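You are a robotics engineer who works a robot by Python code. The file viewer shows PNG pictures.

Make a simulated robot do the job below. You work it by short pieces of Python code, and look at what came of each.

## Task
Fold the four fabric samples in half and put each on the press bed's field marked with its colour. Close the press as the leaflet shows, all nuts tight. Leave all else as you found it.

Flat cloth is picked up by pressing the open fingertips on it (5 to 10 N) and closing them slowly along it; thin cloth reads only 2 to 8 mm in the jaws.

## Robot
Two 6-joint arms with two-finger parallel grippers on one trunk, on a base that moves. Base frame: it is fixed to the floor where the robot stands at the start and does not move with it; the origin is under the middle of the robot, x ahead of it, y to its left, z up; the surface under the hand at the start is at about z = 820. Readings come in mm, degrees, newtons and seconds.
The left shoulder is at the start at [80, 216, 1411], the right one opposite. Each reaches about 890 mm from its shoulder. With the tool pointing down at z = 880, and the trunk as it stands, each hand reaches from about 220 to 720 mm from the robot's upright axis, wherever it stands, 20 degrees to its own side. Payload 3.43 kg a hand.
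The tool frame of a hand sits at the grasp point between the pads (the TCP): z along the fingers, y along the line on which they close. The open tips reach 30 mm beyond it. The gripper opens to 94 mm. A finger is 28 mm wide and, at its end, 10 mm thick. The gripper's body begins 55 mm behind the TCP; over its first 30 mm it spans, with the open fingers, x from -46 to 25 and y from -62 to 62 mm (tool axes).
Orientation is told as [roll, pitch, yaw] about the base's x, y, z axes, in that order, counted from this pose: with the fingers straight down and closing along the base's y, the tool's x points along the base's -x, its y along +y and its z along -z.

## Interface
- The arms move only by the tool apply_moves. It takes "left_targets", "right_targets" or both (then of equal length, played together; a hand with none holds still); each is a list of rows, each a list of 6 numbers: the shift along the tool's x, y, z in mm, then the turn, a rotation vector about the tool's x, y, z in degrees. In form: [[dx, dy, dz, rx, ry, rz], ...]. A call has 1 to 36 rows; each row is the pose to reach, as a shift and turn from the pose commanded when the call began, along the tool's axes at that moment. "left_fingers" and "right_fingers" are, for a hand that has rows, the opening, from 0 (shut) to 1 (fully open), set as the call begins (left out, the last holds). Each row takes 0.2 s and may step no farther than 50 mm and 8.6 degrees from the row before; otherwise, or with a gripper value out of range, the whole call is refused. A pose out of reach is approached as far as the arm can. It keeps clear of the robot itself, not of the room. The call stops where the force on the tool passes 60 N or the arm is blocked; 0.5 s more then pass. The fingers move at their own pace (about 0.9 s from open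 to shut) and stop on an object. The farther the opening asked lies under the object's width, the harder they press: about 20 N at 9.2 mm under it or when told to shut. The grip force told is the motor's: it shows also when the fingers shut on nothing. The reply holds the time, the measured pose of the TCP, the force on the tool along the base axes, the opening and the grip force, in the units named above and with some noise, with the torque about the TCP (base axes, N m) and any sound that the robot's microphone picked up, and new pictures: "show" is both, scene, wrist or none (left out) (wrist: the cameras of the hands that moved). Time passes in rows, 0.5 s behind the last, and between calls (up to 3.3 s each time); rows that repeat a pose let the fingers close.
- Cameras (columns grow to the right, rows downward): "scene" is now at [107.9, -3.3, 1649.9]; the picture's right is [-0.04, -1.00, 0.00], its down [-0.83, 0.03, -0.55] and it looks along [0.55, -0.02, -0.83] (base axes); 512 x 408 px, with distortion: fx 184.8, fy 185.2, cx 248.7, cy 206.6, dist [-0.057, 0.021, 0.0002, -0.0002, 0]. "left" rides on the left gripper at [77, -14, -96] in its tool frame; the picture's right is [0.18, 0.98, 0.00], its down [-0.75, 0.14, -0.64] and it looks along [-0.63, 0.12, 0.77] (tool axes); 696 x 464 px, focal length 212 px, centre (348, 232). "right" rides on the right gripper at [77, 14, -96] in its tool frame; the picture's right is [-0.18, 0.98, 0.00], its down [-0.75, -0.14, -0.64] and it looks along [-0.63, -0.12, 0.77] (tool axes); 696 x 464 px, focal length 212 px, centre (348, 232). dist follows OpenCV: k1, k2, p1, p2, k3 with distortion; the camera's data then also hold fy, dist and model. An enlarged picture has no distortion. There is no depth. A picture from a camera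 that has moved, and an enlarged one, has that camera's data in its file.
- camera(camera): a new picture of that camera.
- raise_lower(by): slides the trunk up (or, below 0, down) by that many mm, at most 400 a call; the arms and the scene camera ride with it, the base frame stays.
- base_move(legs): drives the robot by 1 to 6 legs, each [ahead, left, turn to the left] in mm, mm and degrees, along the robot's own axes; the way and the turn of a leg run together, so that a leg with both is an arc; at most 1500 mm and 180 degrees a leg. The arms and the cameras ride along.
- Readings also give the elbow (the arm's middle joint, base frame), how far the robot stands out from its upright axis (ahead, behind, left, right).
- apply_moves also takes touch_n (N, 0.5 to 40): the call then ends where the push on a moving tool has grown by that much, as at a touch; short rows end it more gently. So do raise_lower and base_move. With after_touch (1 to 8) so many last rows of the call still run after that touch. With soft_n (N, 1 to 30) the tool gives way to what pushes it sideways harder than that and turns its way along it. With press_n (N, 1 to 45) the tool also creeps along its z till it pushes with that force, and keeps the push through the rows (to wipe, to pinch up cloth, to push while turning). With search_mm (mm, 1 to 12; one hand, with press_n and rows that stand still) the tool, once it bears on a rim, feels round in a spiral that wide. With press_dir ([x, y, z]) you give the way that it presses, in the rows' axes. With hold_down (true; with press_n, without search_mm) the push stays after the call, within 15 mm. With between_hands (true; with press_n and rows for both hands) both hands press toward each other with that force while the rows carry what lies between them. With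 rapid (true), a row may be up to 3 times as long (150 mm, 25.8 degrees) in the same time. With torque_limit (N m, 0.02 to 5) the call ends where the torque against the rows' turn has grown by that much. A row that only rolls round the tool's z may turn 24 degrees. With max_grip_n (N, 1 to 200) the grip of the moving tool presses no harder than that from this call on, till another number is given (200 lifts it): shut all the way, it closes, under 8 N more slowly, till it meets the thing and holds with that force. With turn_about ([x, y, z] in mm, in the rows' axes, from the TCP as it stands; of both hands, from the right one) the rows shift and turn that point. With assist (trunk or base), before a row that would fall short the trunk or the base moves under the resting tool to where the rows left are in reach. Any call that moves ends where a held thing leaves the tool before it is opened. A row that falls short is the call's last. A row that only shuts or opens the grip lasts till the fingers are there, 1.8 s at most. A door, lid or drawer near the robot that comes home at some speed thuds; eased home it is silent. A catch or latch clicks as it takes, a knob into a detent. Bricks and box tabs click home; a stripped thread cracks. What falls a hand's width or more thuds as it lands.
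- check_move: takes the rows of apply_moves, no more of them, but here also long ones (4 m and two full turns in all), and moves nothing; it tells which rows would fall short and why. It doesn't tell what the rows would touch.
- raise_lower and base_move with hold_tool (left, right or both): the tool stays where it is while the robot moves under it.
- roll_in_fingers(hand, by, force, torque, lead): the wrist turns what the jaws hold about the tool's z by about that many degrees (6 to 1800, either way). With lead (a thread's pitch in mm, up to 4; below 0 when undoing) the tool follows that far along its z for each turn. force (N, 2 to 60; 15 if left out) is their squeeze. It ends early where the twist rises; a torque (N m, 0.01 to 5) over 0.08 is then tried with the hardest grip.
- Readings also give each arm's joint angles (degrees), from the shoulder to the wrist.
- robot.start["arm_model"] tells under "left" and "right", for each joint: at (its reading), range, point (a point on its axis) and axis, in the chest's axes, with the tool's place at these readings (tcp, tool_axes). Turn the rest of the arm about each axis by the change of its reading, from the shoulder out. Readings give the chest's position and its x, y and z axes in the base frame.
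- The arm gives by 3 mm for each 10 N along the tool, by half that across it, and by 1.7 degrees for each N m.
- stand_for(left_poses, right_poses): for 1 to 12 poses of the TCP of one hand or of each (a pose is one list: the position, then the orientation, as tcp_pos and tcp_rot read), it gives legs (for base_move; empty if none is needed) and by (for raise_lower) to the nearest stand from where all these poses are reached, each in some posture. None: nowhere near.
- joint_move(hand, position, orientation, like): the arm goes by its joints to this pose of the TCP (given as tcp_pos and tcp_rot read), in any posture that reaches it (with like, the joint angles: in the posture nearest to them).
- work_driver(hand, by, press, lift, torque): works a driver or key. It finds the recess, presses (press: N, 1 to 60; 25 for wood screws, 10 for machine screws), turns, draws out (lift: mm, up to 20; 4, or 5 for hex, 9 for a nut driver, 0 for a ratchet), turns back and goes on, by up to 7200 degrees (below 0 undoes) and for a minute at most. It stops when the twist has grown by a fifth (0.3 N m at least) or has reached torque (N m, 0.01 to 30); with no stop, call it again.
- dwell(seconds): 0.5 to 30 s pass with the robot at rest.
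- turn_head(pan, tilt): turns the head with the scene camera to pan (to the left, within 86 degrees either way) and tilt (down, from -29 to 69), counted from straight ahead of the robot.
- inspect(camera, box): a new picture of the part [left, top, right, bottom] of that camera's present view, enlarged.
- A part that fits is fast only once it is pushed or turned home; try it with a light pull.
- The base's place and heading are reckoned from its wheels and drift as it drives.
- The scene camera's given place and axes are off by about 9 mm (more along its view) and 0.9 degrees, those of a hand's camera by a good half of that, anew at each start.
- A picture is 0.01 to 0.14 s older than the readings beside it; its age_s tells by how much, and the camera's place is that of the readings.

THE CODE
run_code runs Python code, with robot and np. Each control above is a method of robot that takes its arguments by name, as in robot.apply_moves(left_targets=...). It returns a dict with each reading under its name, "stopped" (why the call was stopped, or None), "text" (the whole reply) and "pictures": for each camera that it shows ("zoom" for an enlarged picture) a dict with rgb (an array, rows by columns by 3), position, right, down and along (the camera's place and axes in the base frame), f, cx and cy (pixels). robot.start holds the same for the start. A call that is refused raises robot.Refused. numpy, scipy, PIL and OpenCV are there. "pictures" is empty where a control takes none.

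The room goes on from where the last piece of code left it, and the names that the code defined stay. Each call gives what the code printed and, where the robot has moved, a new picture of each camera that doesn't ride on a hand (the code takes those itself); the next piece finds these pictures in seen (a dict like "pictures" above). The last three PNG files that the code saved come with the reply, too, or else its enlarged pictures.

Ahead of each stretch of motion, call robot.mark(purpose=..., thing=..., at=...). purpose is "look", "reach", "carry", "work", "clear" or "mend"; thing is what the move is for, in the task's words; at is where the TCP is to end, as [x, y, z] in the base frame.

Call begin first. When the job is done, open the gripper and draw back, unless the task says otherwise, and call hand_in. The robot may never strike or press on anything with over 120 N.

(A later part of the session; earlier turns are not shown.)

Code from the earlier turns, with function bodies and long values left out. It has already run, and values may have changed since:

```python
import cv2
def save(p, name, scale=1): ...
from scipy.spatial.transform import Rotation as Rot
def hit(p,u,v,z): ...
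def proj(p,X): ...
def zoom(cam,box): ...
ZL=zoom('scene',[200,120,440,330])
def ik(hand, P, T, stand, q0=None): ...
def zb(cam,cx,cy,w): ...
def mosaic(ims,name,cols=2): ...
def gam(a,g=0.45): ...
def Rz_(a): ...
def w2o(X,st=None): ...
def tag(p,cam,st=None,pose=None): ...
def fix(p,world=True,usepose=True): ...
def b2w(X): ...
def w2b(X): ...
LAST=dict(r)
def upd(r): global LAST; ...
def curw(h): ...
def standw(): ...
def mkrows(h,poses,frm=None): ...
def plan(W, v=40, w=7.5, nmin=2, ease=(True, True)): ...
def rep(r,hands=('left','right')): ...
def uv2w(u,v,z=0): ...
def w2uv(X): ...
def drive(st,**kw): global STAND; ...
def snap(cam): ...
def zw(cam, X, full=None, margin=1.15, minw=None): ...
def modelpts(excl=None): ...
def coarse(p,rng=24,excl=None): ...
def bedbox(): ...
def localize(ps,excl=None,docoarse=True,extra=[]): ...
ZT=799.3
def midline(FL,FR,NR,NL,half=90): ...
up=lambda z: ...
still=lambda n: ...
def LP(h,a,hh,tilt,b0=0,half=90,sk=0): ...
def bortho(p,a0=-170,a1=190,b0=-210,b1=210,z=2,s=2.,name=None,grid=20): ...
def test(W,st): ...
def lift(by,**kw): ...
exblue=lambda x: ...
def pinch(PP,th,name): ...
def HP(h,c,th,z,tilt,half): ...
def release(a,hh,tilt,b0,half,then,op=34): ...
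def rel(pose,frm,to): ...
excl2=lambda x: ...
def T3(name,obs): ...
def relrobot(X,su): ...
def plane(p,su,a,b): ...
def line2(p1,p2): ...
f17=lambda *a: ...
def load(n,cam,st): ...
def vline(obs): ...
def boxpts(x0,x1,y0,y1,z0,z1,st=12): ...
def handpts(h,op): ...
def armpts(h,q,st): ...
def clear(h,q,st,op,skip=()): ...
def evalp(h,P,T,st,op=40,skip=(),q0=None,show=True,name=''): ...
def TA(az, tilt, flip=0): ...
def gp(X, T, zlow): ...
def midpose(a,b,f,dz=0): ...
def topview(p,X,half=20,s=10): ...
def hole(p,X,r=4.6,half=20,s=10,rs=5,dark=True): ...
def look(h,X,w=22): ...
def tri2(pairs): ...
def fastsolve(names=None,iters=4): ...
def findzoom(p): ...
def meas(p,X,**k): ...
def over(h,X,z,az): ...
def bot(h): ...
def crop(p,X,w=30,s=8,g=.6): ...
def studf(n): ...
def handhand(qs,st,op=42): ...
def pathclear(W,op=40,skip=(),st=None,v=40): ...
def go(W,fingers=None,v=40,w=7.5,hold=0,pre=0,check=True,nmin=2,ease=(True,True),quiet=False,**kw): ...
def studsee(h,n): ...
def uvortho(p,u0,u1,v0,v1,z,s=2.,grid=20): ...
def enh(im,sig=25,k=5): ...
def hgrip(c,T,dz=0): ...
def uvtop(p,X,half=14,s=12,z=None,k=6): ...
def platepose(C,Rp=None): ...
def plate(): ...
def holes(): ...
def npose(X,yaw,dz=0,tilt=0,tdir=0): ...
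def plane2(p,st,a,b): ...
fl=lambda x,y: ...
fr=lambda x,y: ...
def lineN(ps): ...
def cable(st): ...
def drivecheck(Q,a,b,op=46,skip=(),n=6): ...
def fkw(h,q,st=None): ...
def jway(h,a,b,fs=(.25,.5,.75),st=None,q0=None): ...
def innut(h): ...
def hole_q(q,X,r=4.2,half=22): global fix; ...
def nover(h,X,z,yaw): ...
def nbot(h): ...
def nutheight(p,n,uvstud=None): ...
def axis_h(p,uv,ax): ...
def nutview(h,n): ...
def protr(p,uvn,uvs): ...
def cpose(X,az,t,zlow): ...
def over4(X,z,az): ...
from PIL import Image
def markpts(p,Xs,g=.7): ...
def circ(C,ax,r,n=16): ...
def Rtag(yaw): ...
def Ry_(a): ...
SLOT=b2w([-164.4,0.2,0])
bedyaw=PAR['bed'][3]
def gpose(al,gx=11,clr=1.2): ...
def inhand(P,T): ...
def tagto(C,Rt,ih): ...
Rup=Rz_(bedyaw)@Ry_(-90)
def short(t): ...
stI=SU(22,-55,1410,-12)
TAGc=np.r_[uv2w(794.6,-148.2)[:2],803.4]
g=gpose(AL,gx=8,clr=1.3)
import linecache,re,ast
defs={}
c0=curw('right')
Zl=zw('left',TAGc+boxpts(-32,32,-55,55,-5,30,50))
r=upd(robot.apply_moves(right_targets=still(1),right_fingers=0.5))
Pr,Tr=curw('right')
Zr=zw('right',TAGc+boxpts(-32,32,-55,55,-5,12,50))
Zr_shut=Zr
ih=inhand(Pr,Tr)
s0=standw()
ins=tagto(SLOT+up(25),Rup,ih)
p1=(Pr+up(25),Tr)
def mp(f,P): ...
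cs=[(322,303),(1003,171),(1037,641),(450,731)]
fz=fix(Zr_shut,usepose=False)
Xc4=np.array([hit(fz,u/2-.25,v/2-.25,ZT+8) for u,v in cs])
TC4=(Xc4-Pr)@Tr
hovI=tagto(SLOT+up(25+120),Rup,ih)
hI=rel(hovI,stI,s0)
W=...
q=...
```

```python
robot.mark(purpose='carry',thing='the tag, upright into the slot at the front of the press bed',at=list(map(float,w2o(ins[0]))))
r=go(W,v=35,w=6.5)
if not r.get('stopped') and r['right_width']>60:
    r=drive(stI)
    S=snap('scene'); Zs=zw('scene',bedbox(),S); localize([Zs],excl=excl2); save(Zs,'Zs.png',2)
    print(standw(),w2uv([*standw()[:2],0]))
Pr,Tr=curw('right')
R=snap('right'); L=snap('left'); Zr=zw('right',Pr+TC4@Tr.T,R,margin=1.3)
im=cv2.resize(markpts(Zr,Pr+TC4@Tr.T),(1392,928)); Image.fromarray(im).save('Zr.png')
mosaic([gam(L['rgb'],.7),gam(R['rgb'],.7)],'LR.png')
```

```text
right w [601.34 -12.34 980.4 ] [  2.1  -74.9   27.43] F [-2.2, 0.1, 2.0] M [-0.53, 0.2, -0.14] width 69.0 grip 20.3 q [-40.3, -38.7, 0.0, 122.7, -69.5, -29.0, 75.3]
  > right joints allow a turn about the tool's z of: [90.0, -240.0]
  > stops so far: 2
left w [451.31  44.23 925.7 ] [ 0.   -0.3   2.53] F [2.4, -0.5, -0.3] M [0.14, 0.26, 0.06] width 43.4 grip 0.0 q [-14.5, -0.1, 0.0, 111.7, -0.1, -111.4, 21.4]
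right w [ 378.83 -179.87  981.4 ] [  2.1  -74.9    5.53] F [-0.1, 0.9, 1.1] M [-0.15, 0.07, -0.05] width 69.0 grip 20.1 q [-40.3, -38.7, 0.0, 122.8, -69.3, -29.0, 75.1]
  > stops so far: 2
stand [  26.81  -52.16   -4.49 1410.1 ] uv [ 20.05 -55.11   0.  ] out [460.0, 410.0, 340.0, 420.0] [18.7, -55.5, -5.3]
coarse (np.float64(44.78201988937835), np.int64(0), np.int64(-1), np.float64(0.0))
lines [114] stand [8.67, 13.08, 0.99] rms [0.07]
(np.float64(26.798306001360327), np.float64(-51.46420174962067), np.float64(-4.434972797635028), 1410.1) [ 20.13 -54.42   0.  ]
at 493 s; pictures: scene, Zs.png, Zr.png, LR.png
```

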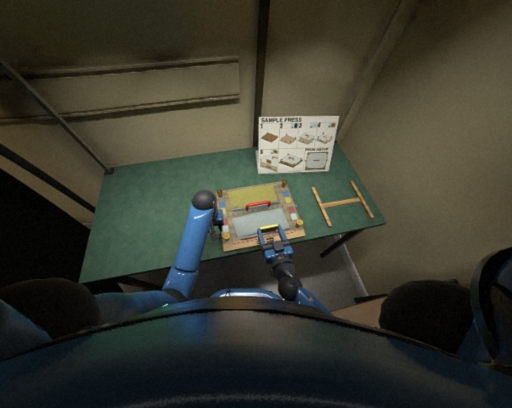

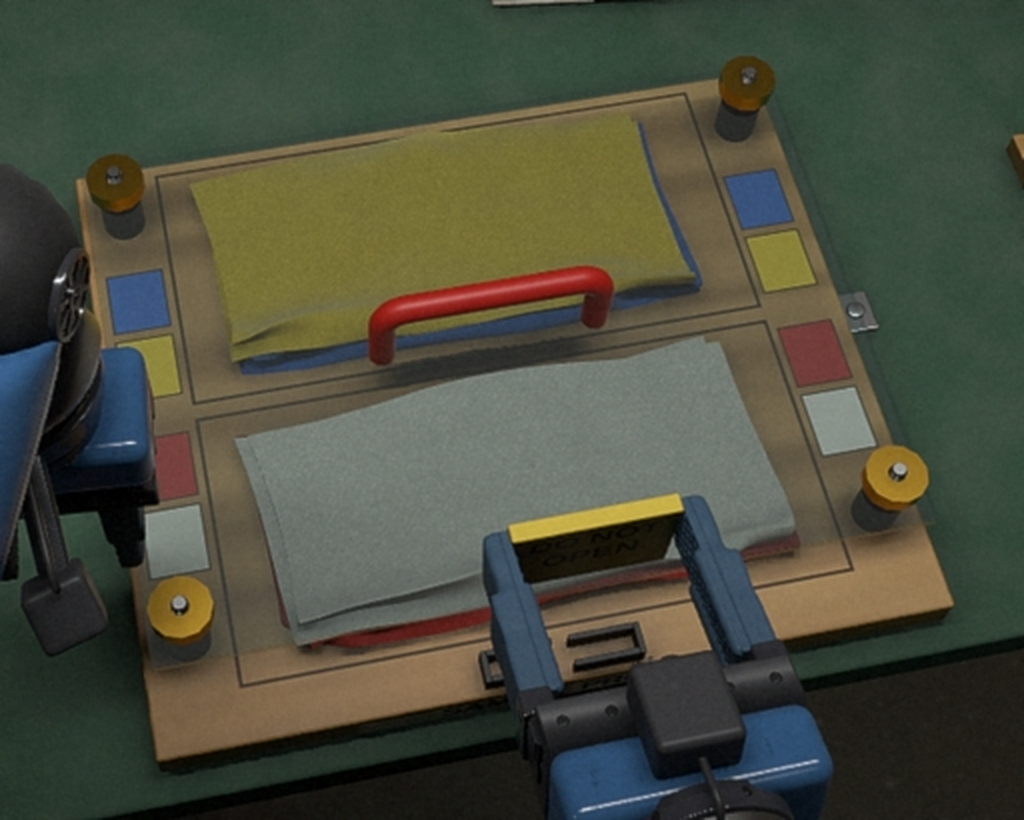

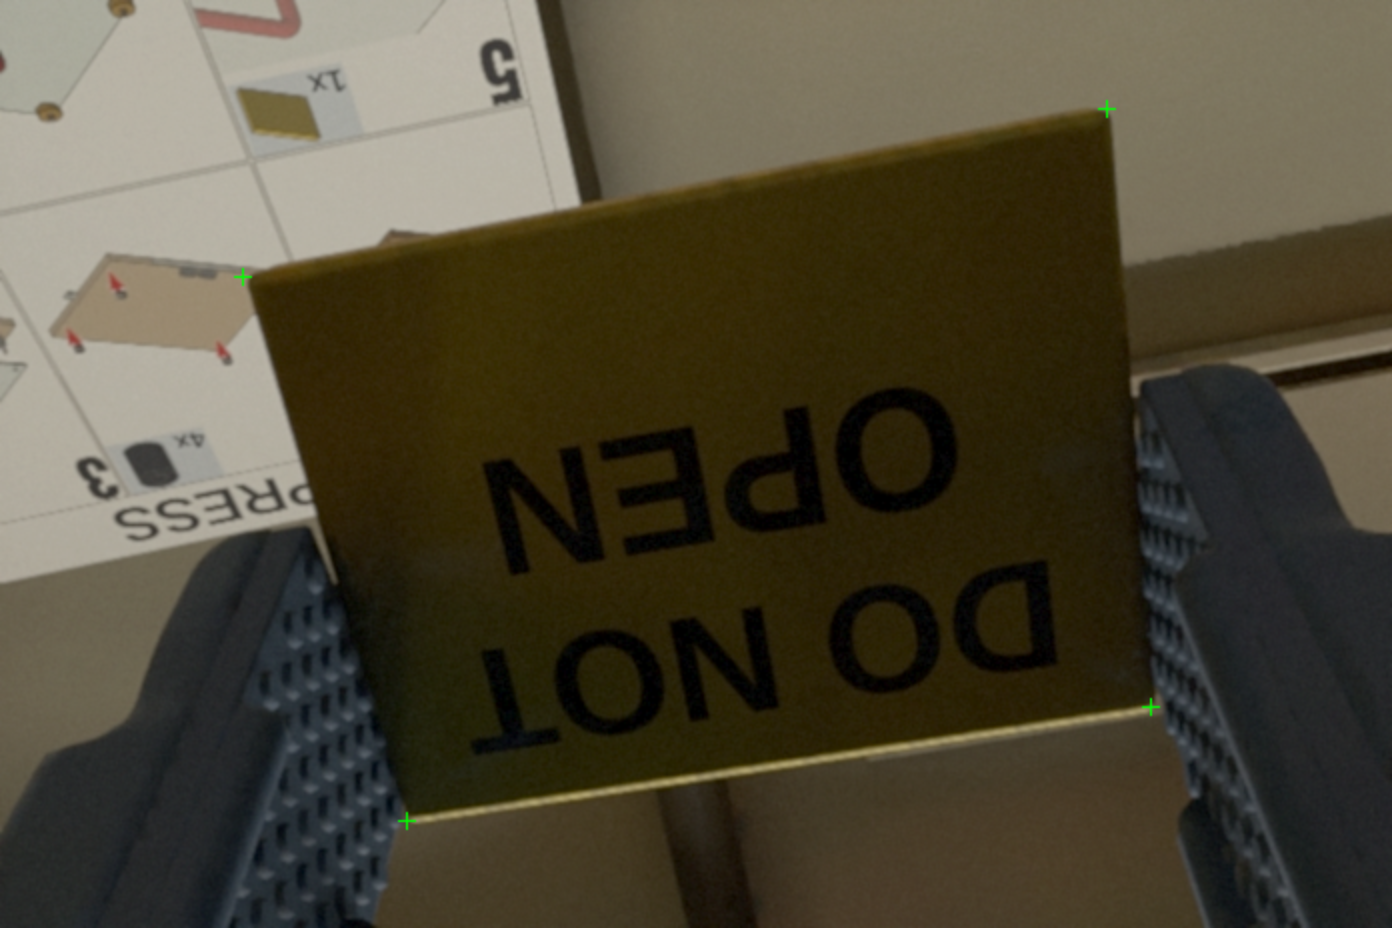

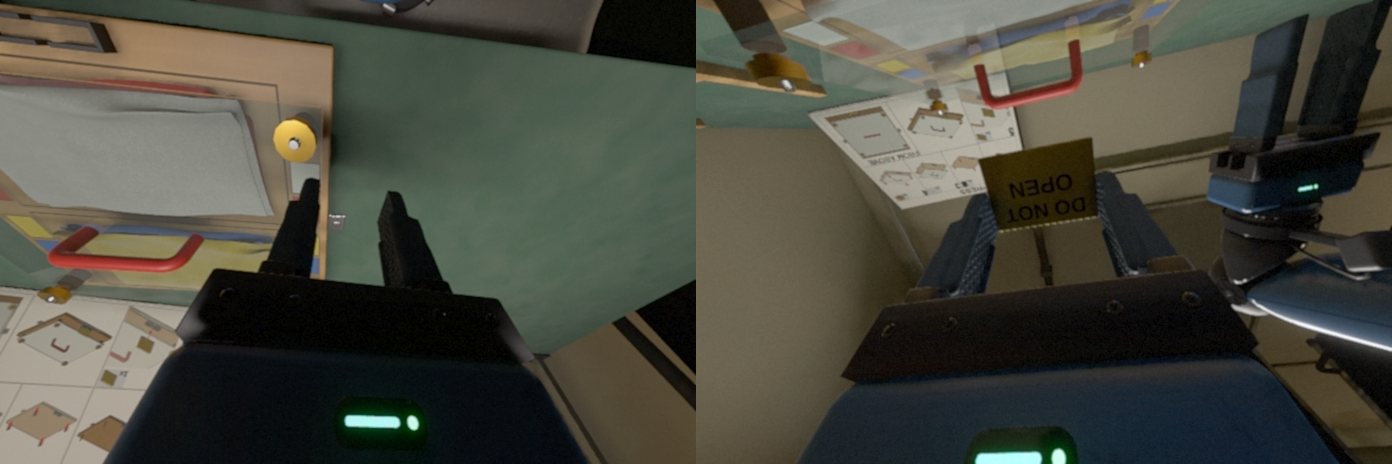

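```python
ey=(TC4[1]-TC4[0]+TC4[2]-TC4[3]); ey/=np.linalg.norm(ey); ex=(TC4[2]-TC4[1]+TC4[3]-TC4[0]); ex-=ey*(ex@ey); ex/=np.linalg.norm(ex); ez=np.cross(ex,ey)
ih2=(TC4.mean(0)-4*ez,np.c_[ex,ey,ez]); print(ih2,ih)
def over(hb,da=0,db=0,dyaw=0): return tagto(b2w([-164.4+da,0.2+db,hb+25]),Rz_(dyaw)@Rup,ih2)
def tagnow():
    P,T=curw('right'); C=P+T@ih2[0]; Rt=T@ih2[1]; B=w2b(C-25*Rt[:,0]); e=np.degrees(Rot.from_matrix(Rz_(-bedyaw)@Rt@Rup.T@Rz_(bedyaw)).as_rotvec())
    print('tag bottom (a,b,h) rel slot',B-np.array([-164.4,.2,0]),'turn about a,b,z',e); return C,Rt
def tagbox(C,Rt): return np.array([C+Rt@np.array([x,y,z]) for x in(-25,25) for y in(-35,35) for z in(-4,4)])
W={'right':[over(16.5)]}
pathclear(W,op=70,skip=('tag',))
r=go(W,v=30); C,Rt=tagnow()
Hn=b2w([[a_,b_,h_] for a_ in (-176,-152) for b_ in (-42,42) for h_ in (0,24)])
ZR=zw('right',Hn); Image.fromarray(cv2.resize(gam(ZR['rgb'],.55),(1392,928),interpolation=cv2.INTER_CUBIC)).save('ZR.png')
ZL=zb('left',75,40,150); Image.fromarray(cv2.resize(gam(ZL['rgb'],.55),(1392,928),interpolation=cv2.INTER_CUBIC)).save('ZL.png')
ZS=zw('scene',Hn); Image.fromarray(cv2.resize(gam(ZS['rgb'],.6),(1024,816),interpolation=cv2.INTER_CUBIC)).save('ZS.png')
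```

```text
(array([ 8.26, -0.25, 32.41]), array([[-0.97,  0.  ,  0.26],
       [ 0.  ,  1.  ,  0.  ],
       [-0.26,  0.  , -0.97]])) (array([ 7.7 , -0.25, 32.16]), array([[-0.97,  0.01,  0.26],
       [ 0.01,  1.  ,  0.  ],
       [-0.26,  0.  , -0.97]]))
right 4 [('plate', (30, 3)), ('bed', (37, 3)), ('nutNR', (115, 3)), ('nutNL', (117, 3))] [ -40.  -33.    0.  100. -101.  -28.  110.]
hand-hand (115, 0)
right w [ 380.78 -180.68  877.2 ] [ -0.1  -75.2    7.29] F [-0.9, 2.2, 4.4] M [-0.47, 0.16, -0.22] width 69.0 grip 19.9 q [-40.2, -32.7, 0.0, 100.2, -101.0, -28.1, 110.3]
  > right joints allow a turn about the tool's z of: [60.0, -280.0]
  > stops so far: 2
tag bottom (a,b,h) rel slot [ 0.79 -0.13 16.25] turn about a,b,z [-0.11 -0.1  -0.02]
Traceback (most recent call last):
  File "code137", line 13, in <module>
    ZL=zb('left',75,40,150); Image.fromarray(cv2.resize(gam(ZL['rgb'],.55),(1392,928),interpolation=cv2.INTER_CUBIC)).save('ZL.png')
  File "code9", line 4, in zb
    return zoom(cam,[cx-w/2,cy-h/2,cx+w/2,cy+h/2])
  File "code4", line 53, in zoom
    return robot.inspect(camera=cam,box=[float(b) for b in box])['pictures']['zoom']
           ~~~~~~~~~~~~~^^^^^^^^^^^^^^^^^^^^^^^^^^^^^^^^^^^^^^^^
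Refused: -10.0 is not a number from 0 to 464
at 495 s; pictures: scene, ZR.png
```

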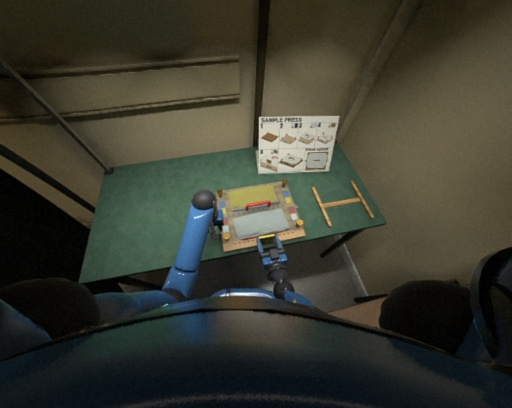

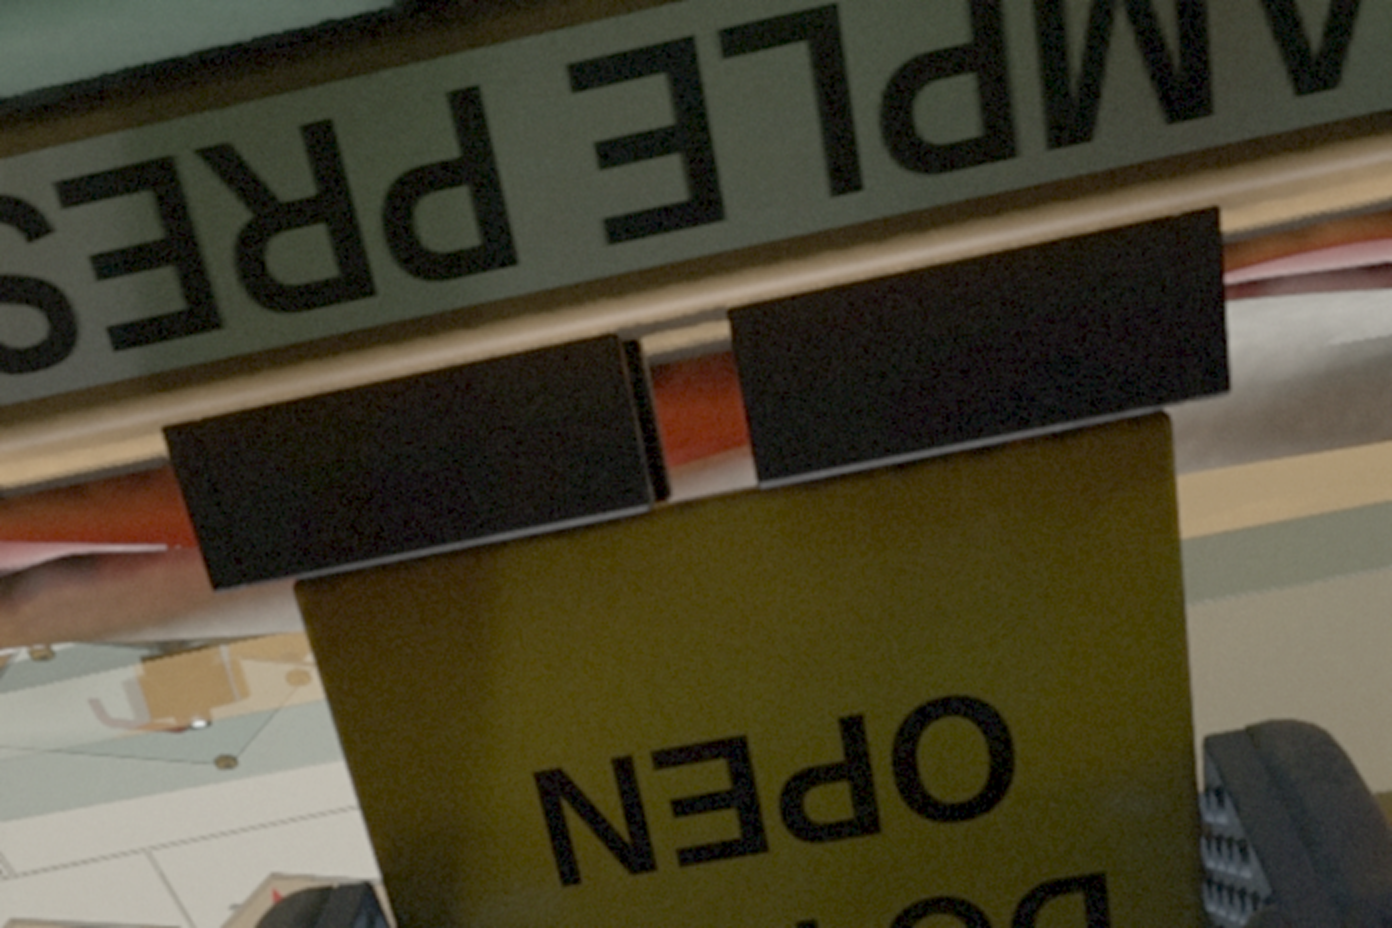

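```python
ZL=tag(zoom('left',[0,0,150,100]),'left'); ZS=zw('scene',Hn)
hold=b2w([[a_,b_,h_] for a_ in (-172.1,-156.8) for b_ in (-38.3,38.7) for h_ in (0,11.5)])
def mk2(p,sets,g=.55,s=2):
    im=cv2.resize(gam(p['rgb'],g),None,fx=s,fy=s,interpolation=cv2.INTER_CUBIC)
    for X,c in sets:
        for u in proj(fix(p,usepose=False),np.array(X)): cv2.drawMarker(im,(int(round((u[0]+.25)*s)),int(round((u[1]+.25)*s))),c,0,12,1)
    return im
tb=tagbox(C,Rt)
for p,n in((ZR,'ZR'),(ZL,'ZL'),(ZS,'ZS')): Image.fromarray(mk2(p,[(hold,(0,255,0)),(tb,(255,0,255))])).save(n+'.png')
print(w2b(fix(ZR,usepose=False)['position']))
```

```text
[-300.     13.3     9.33]
at 495 s; pictures: ZR.png, ZL.png, ZS.png
```

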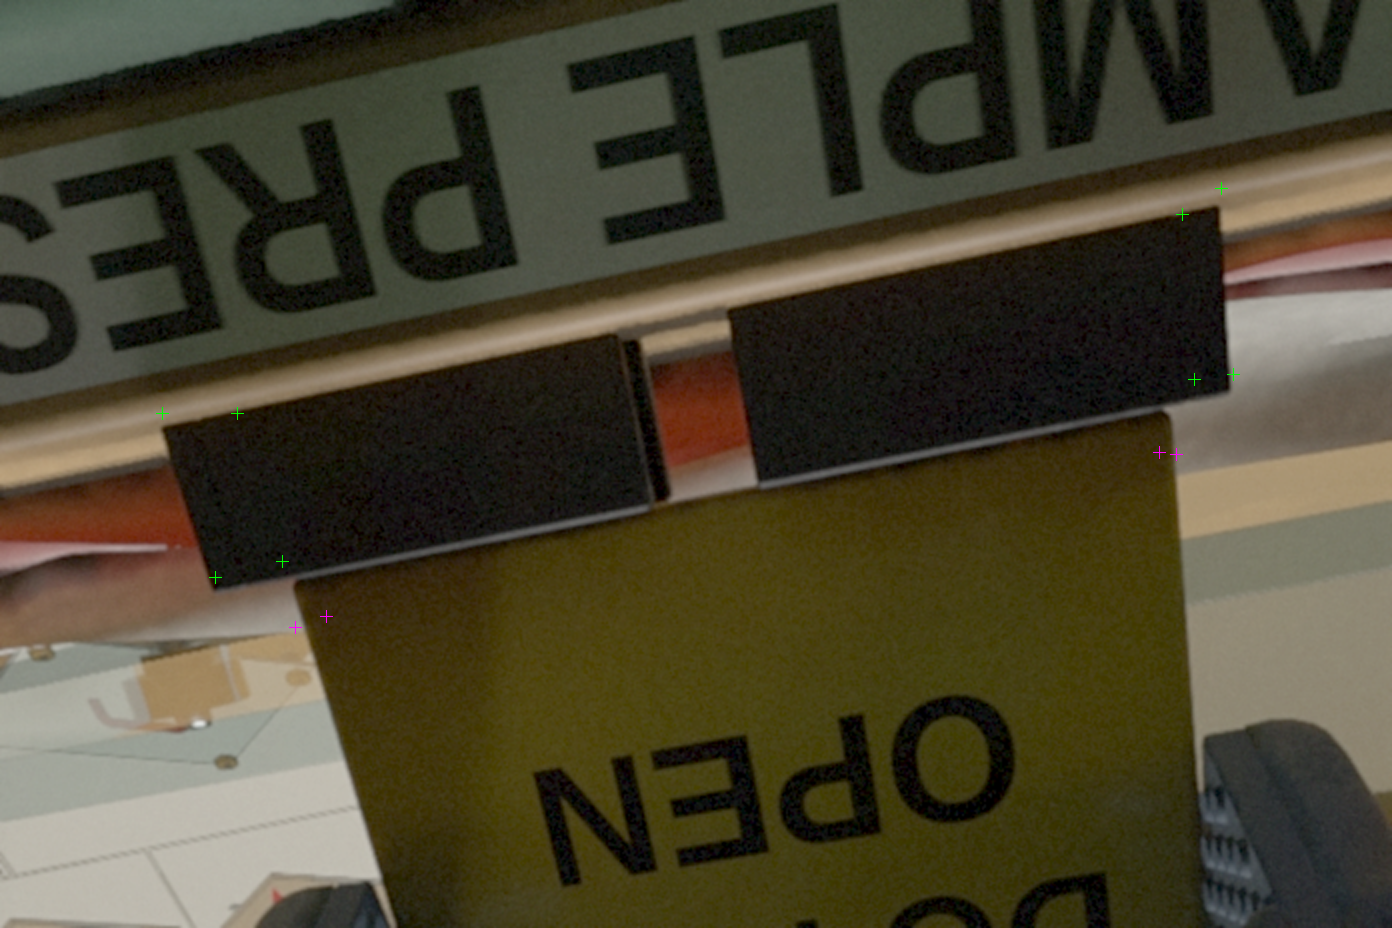

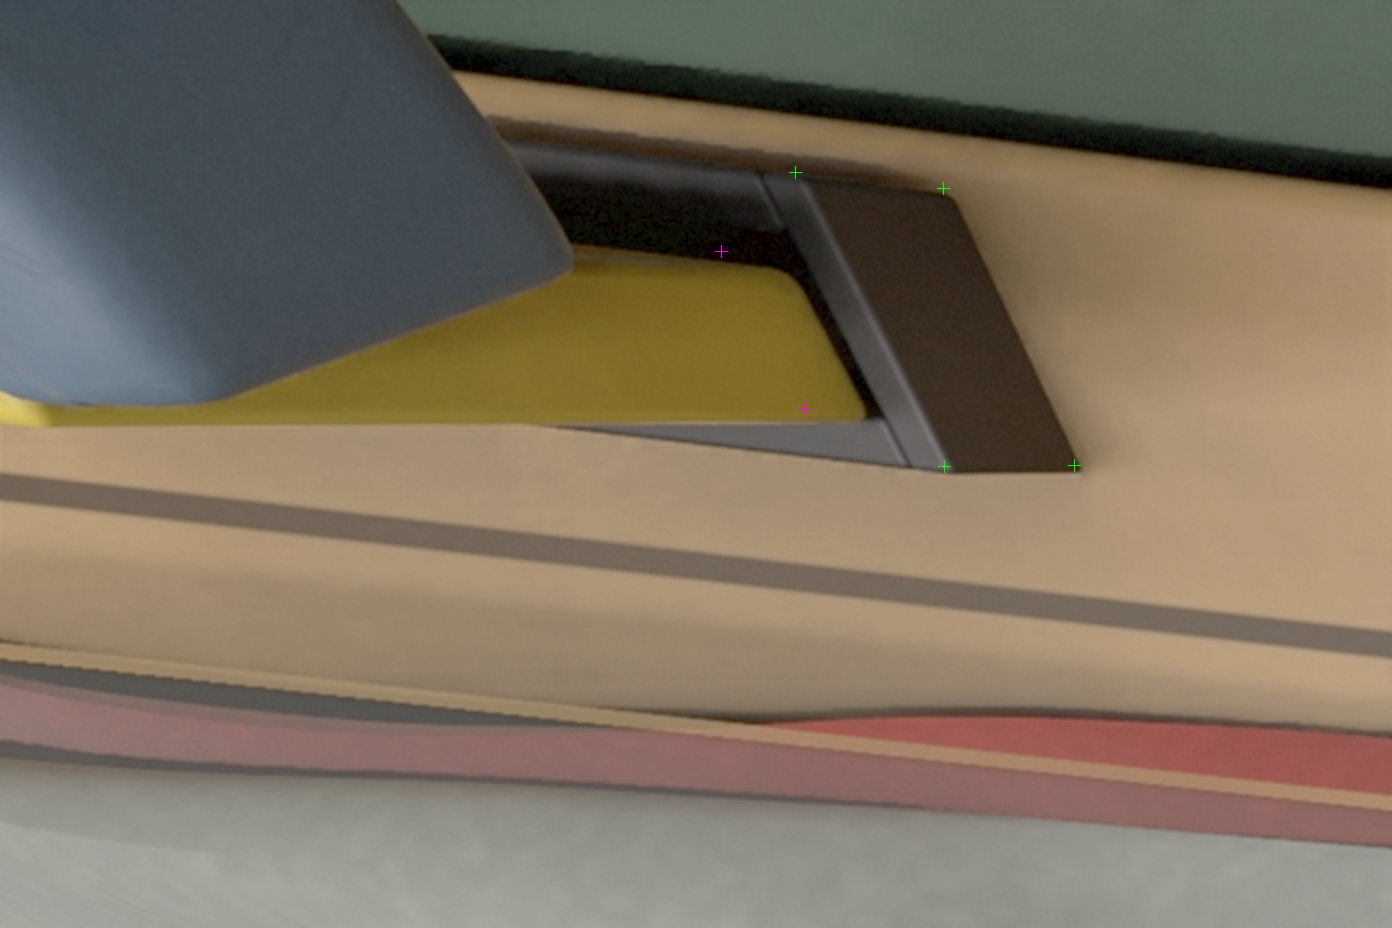

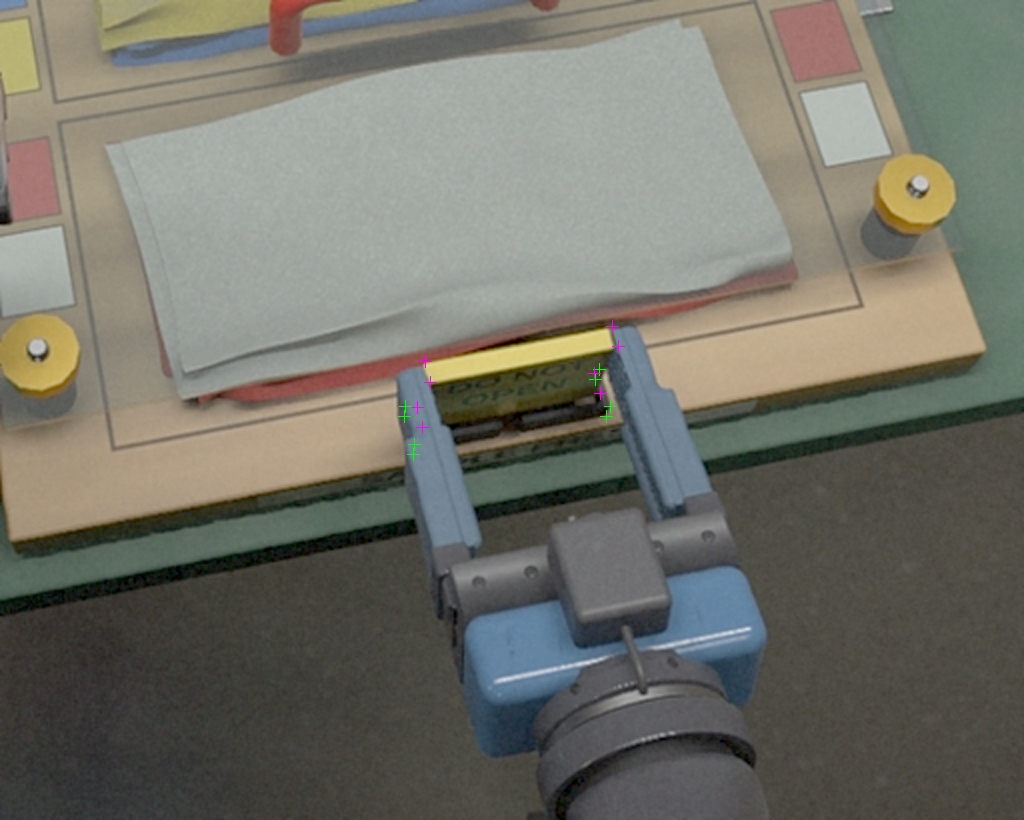

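```python
Pr,Tr=curw('right'); Zr2=zw('right',Pr+TC4@Tr.T,margin=1.3)
Image.fromarray(mk2(Zr2,[(Pr+TC4@Tr.T,(0,255,0))])).save('Zr.png')
ZL2=tag(zoom('left',[30,0,146,77.3]),'left'); Image.fromarray(mk2(ZL2,[],g=.4)).save('ZL.png')
print(LAST['right_wrist_force'],LAST['right_width'])
```

```text
[-0.9, 2.2, 4.4] 69.0
at 495 s; pictures: Zr.png, ZL.png
```

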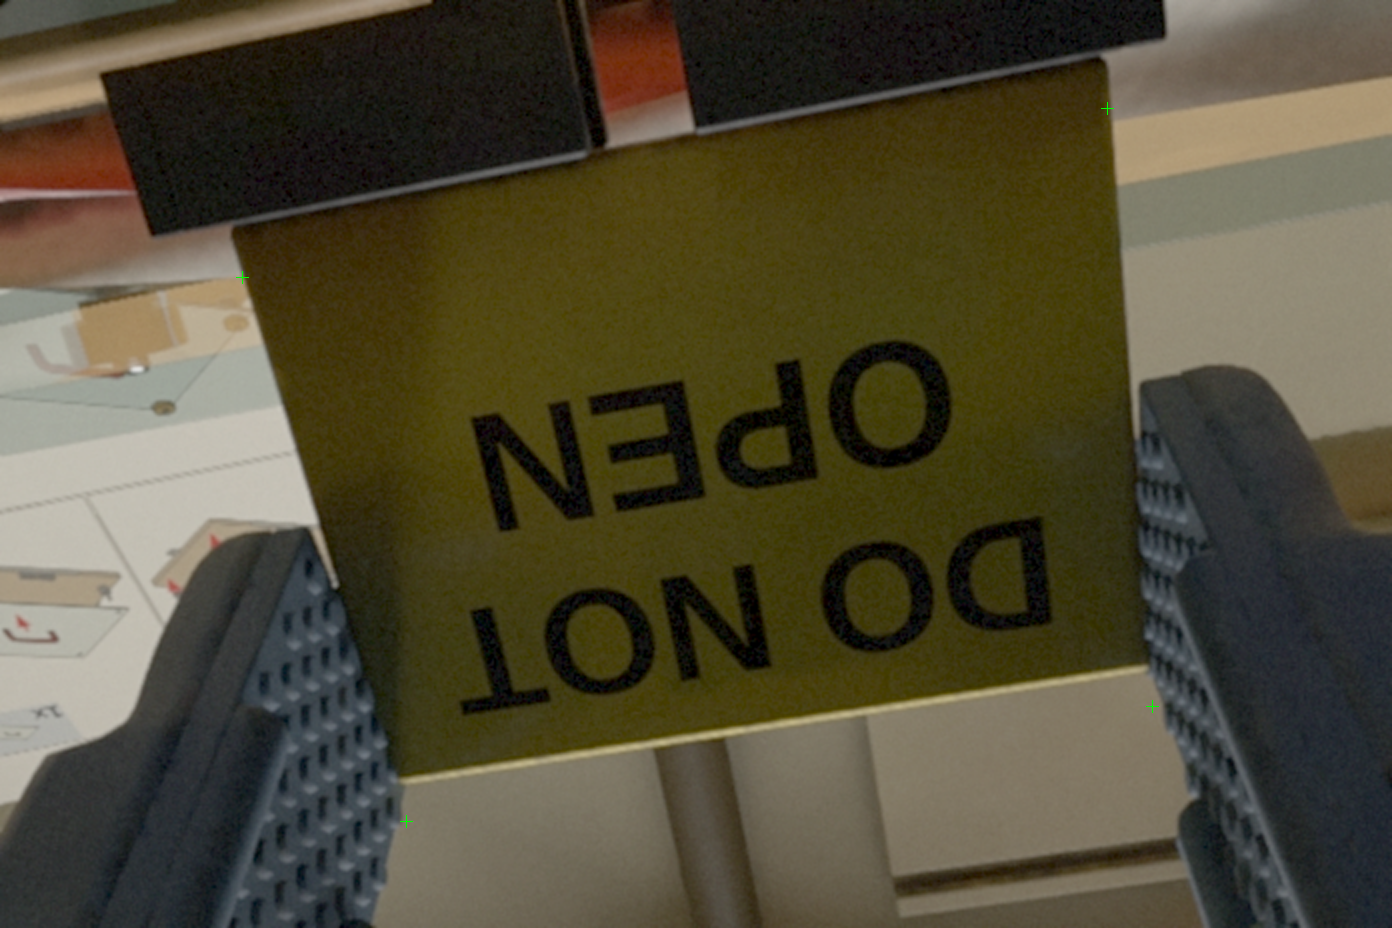

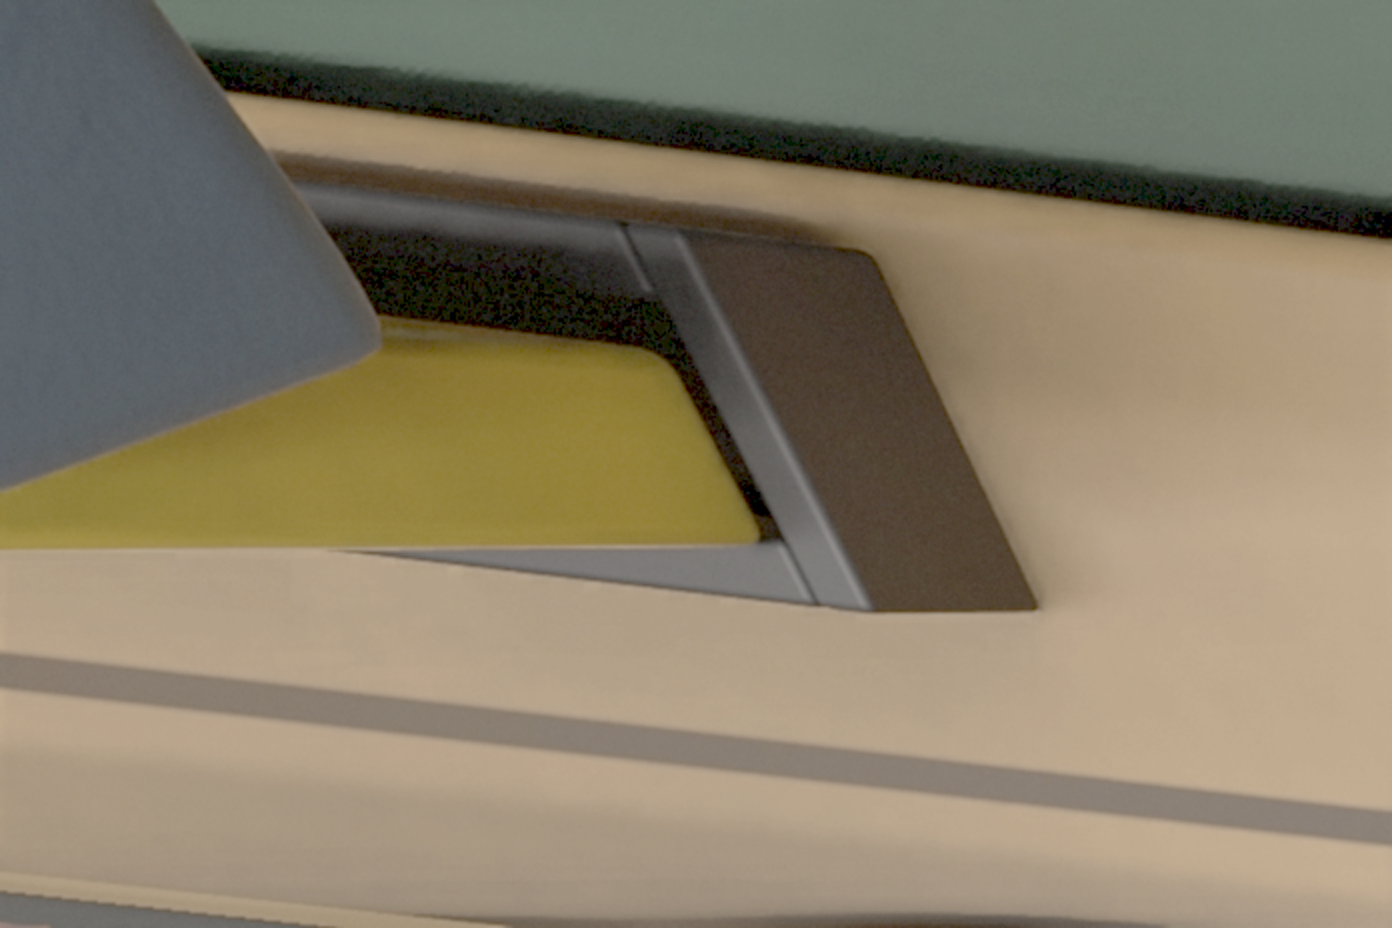

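```python
def hita(p,u,v,a0):
    q=fix(p,usepose=False); o=w2b(q['position']); X=w2b(hit(q,u,v,q['position'][2]+50)); d=X-o
    if d[0]<0: d=-d
    return o+d*(a0-o[0])/d[0]
def rayb(p,u,v):
    q=fix(p,usepose=False); d=q['along']+q['right']*(u-q['cx'])/q['f']+q['down']*(v-q['cy'])/q['f']; return w2b(q['position']),Rz_(-bedyaw)@d
def ona(p,uv,a0):
    o,d=rayb(p,uv[0]/2-.25,uv[1]/2-.25); return o+d*(a0-o[0])/d[0]
def onh(p,uv,h0):
    o,d=rayb(p,uv[0]/2-.25,uv[1]/2-.25); return o+d*(h0-o[2])/d[2]
hw=[ona(ZR,c,-172.1) for c in((215,589),(1229,391),(163,428),(1219,208))]; print(np.array(hw))
tw=[ona(ZR,c,-166.8) for c in((295,581),(1170,413))]; print(np.array(tw))
print('db tag - holder',(tw[0][1]+tw[1][1])/2-(hw[0][1]+hw[1][1])/2,'widths',tw[1][1]-tw[0][1],hw[1][1]-hw[0][1])
for n,c in (('oFL',(682,232)),('oBL',(872,611)),('iFL',(650,291)),('iBL',(766,513)),('tagF',(662,350)),('tagB',(764,545))): print(n,onh(ZL2,c,12))
```

```text
[[-172.1   -38.57   12.3 ]
 [-172.1    38.37   12.51]
 [-172.1   -38.57    0.94]
 [-172.1    38.46    1.12]]
[[-166.8   -34.15   12.99]
 [-166.8    35.     13.34]]
db tag - holder 0.523169068088631 widths 69.14377779591639 76.94179212558373
oFL [-171.77   39.61   12.  ]
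oBL [-156.51   39.52   12.  ]
iFL [-169.22   36.32   12.  ]
iBL [-160.36   36.39   12.  ]
tagF [-166.84   35.33   12.  ]
tagB [-158.92   35.36   12.  ]
at 495 s; pictures: none, as the robot has not moved
```

```python
Pr,Tr=curw('right'); P_before=Pr.copy()
r=go({'right':[(Pr+Rz_(bedyaw)@np.array([-1.9,-.45,0.3]),Tr)]},v=2); print(Rz_(-bedyaw)@(curw('right')[0]-P_before))
ZL2=tag(zoom('left',[30,0,146,77.3]),'left'); Image.fromarray(mk2(ZL2,[],g=.4)).save('ZL.png')
ZR=zw('right',Hn); Image.fromarray(mk2(ZR,[])).save('ZR.png')
```

```text
right w [ 379.1  -181.71  876.7 ] [  0.3  -74.9    6.89] F [-0.7, 2.3, 1.2] M [-0.09, 0.17, -0.24] width 69.0 grip 19.8 q [-40.3, -33.0, 0.0, 100.5, -100.4, -28.1, 109.9]
  > right joints allow a turn about the tool's z of: [60.0, -280.0]
  > stops so far: 2
[-1.8  -0.81 -0.5 ]
at 495 s; pictures: scene, ZL.png, ZR.png
```

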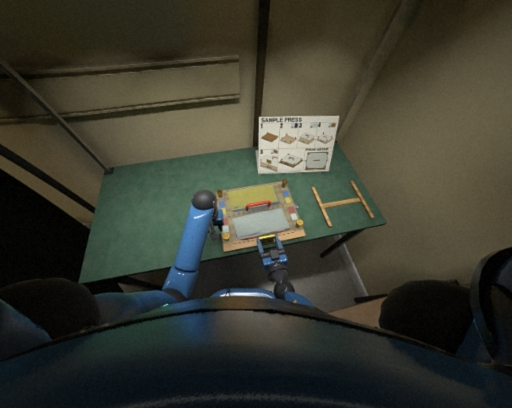

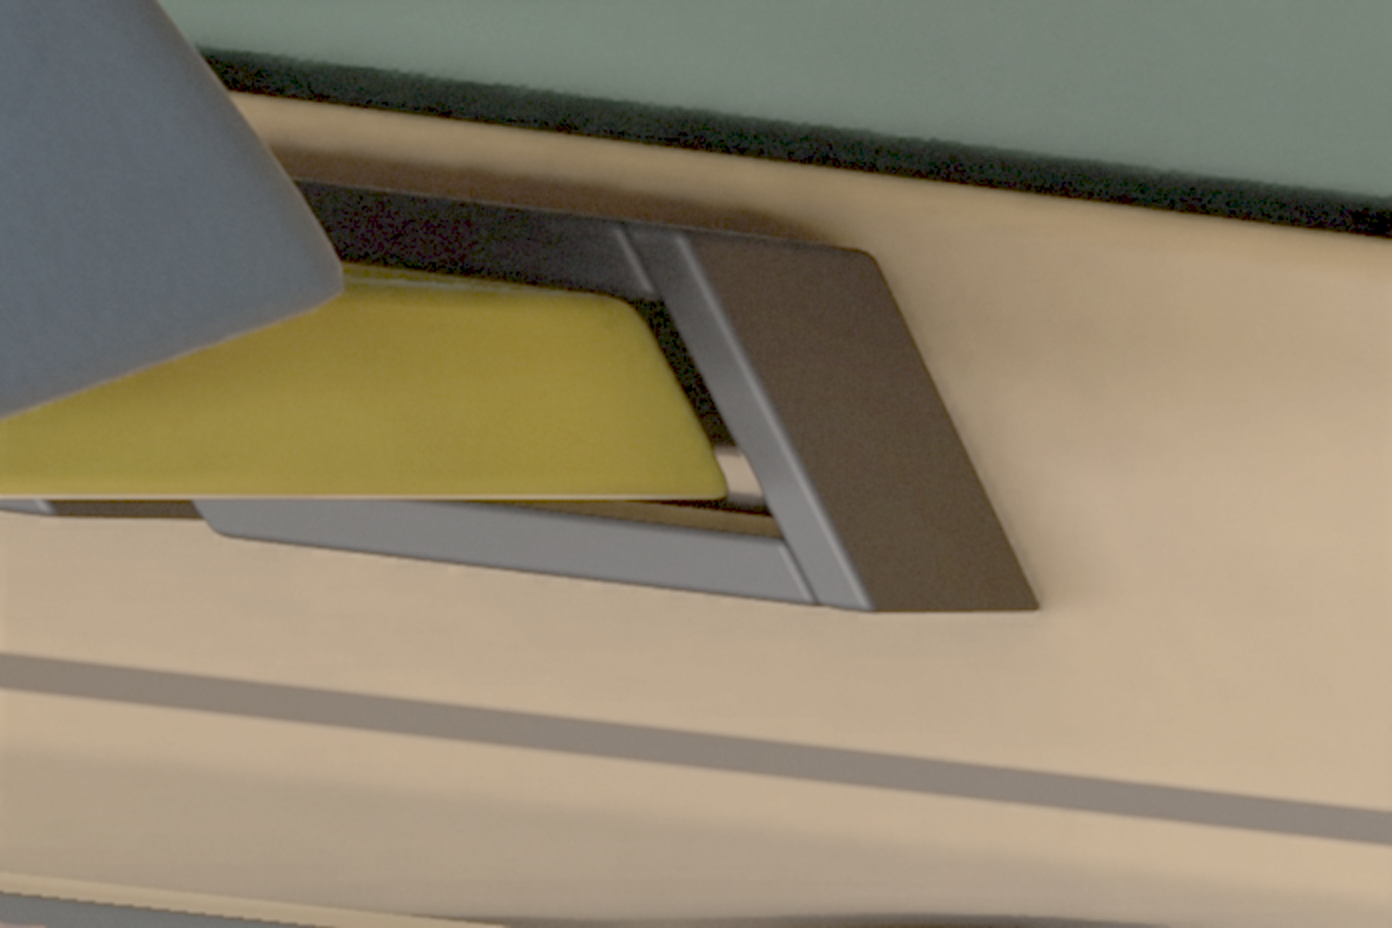

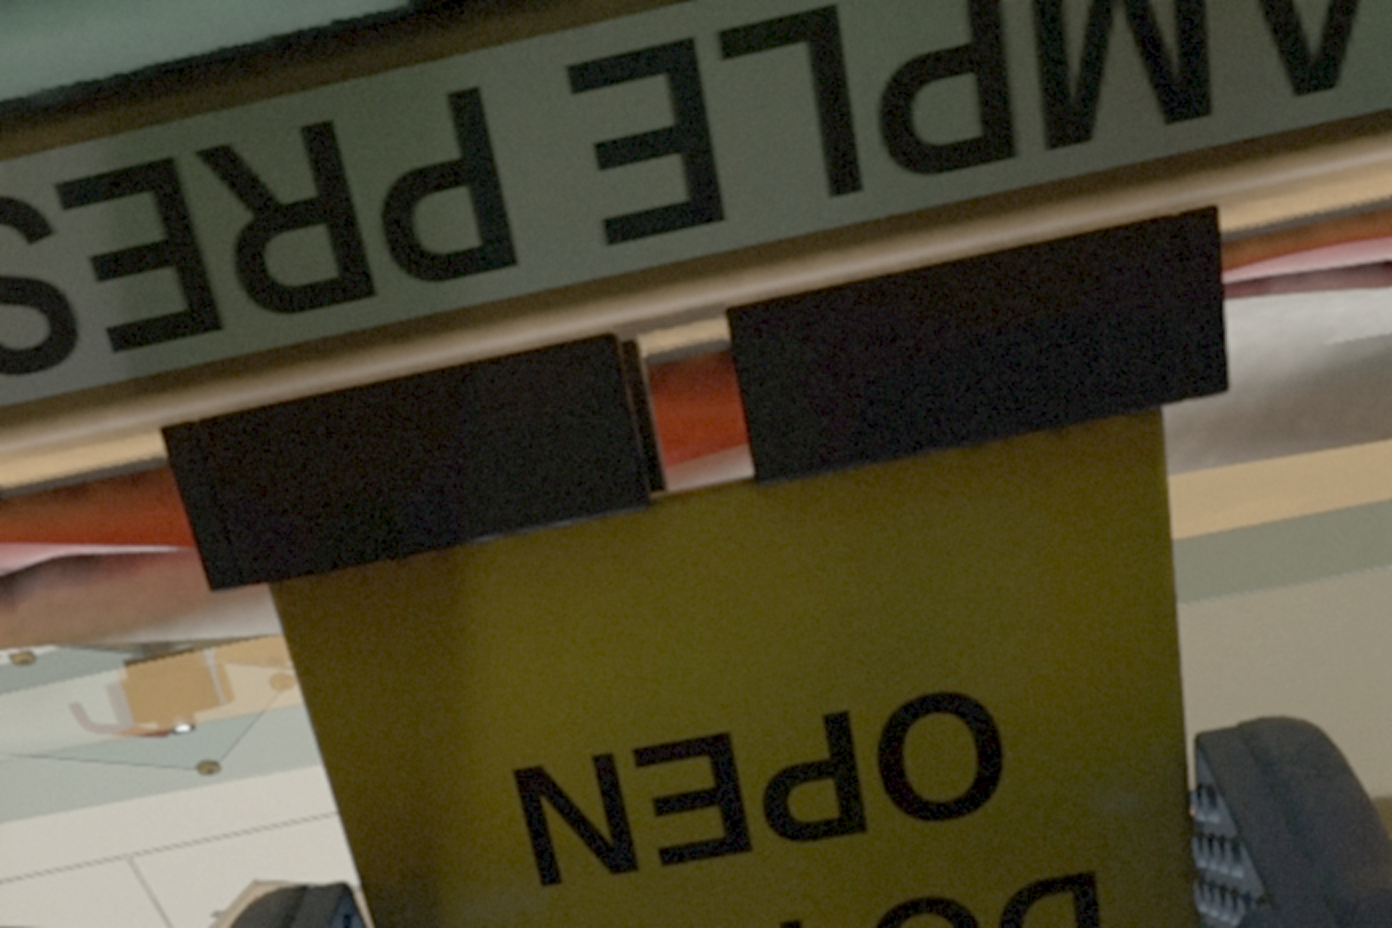

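```python
Pr,Tr=curw('right'); P_before=Pr.copy(); Rb=Rz_(bedyaw)
r=go({'right':[(Pr+Rb@np.array([.4,.3,-1.0]),Tr),(Pr+Rb@np.array([.45,.35,-14.5]),Tr)]},v=1.6,touch_n=7); print(Rb.T@(curw('right')[0]-P_before))
ZL2=tag(zoom('left',[30,0,146,77.3]),'left'); Image.fromarray(mk2(ZL2,[],g=.45)).save('ZL.png')
ZR=zw('right',b2w([[a_,b_,h_] for a_ in (-176,-152) for b_ in (-45,45) for h_ in (-3,55)])); Image.fromarray(mk2(ZR,[])).save('ZR.png')
```

```text
STOPPED: stopped in row 11 (right hand): the force on the tool changed by as much as was asked; the commanded pose now lies on the row's line, as far along as the tool got
right w [ 379.19 -181.21  865.2 ] [ -0.3  -75.3    7.39] F [-1.4, 1.1, 4.1] M [-0.33, 0.28, -0.02] width 69.0 grip 20.0 q [-40.7, -32.0, 0.0, 97.4, -104.5, -29.1, 114.5]
  > right joints allow a turn about the tool's z of: [60.0, -280.0]
  > stops so far: 2
  > stopped in row 11 (right hand): the force on the tool changed by as much as was asked; the commanded pose now lies on the row's line, as far along as the tool got
[  0.15   0.49 -11.5 ]
at 498 s; pictures: scene, ZL.png, ZR.png
```

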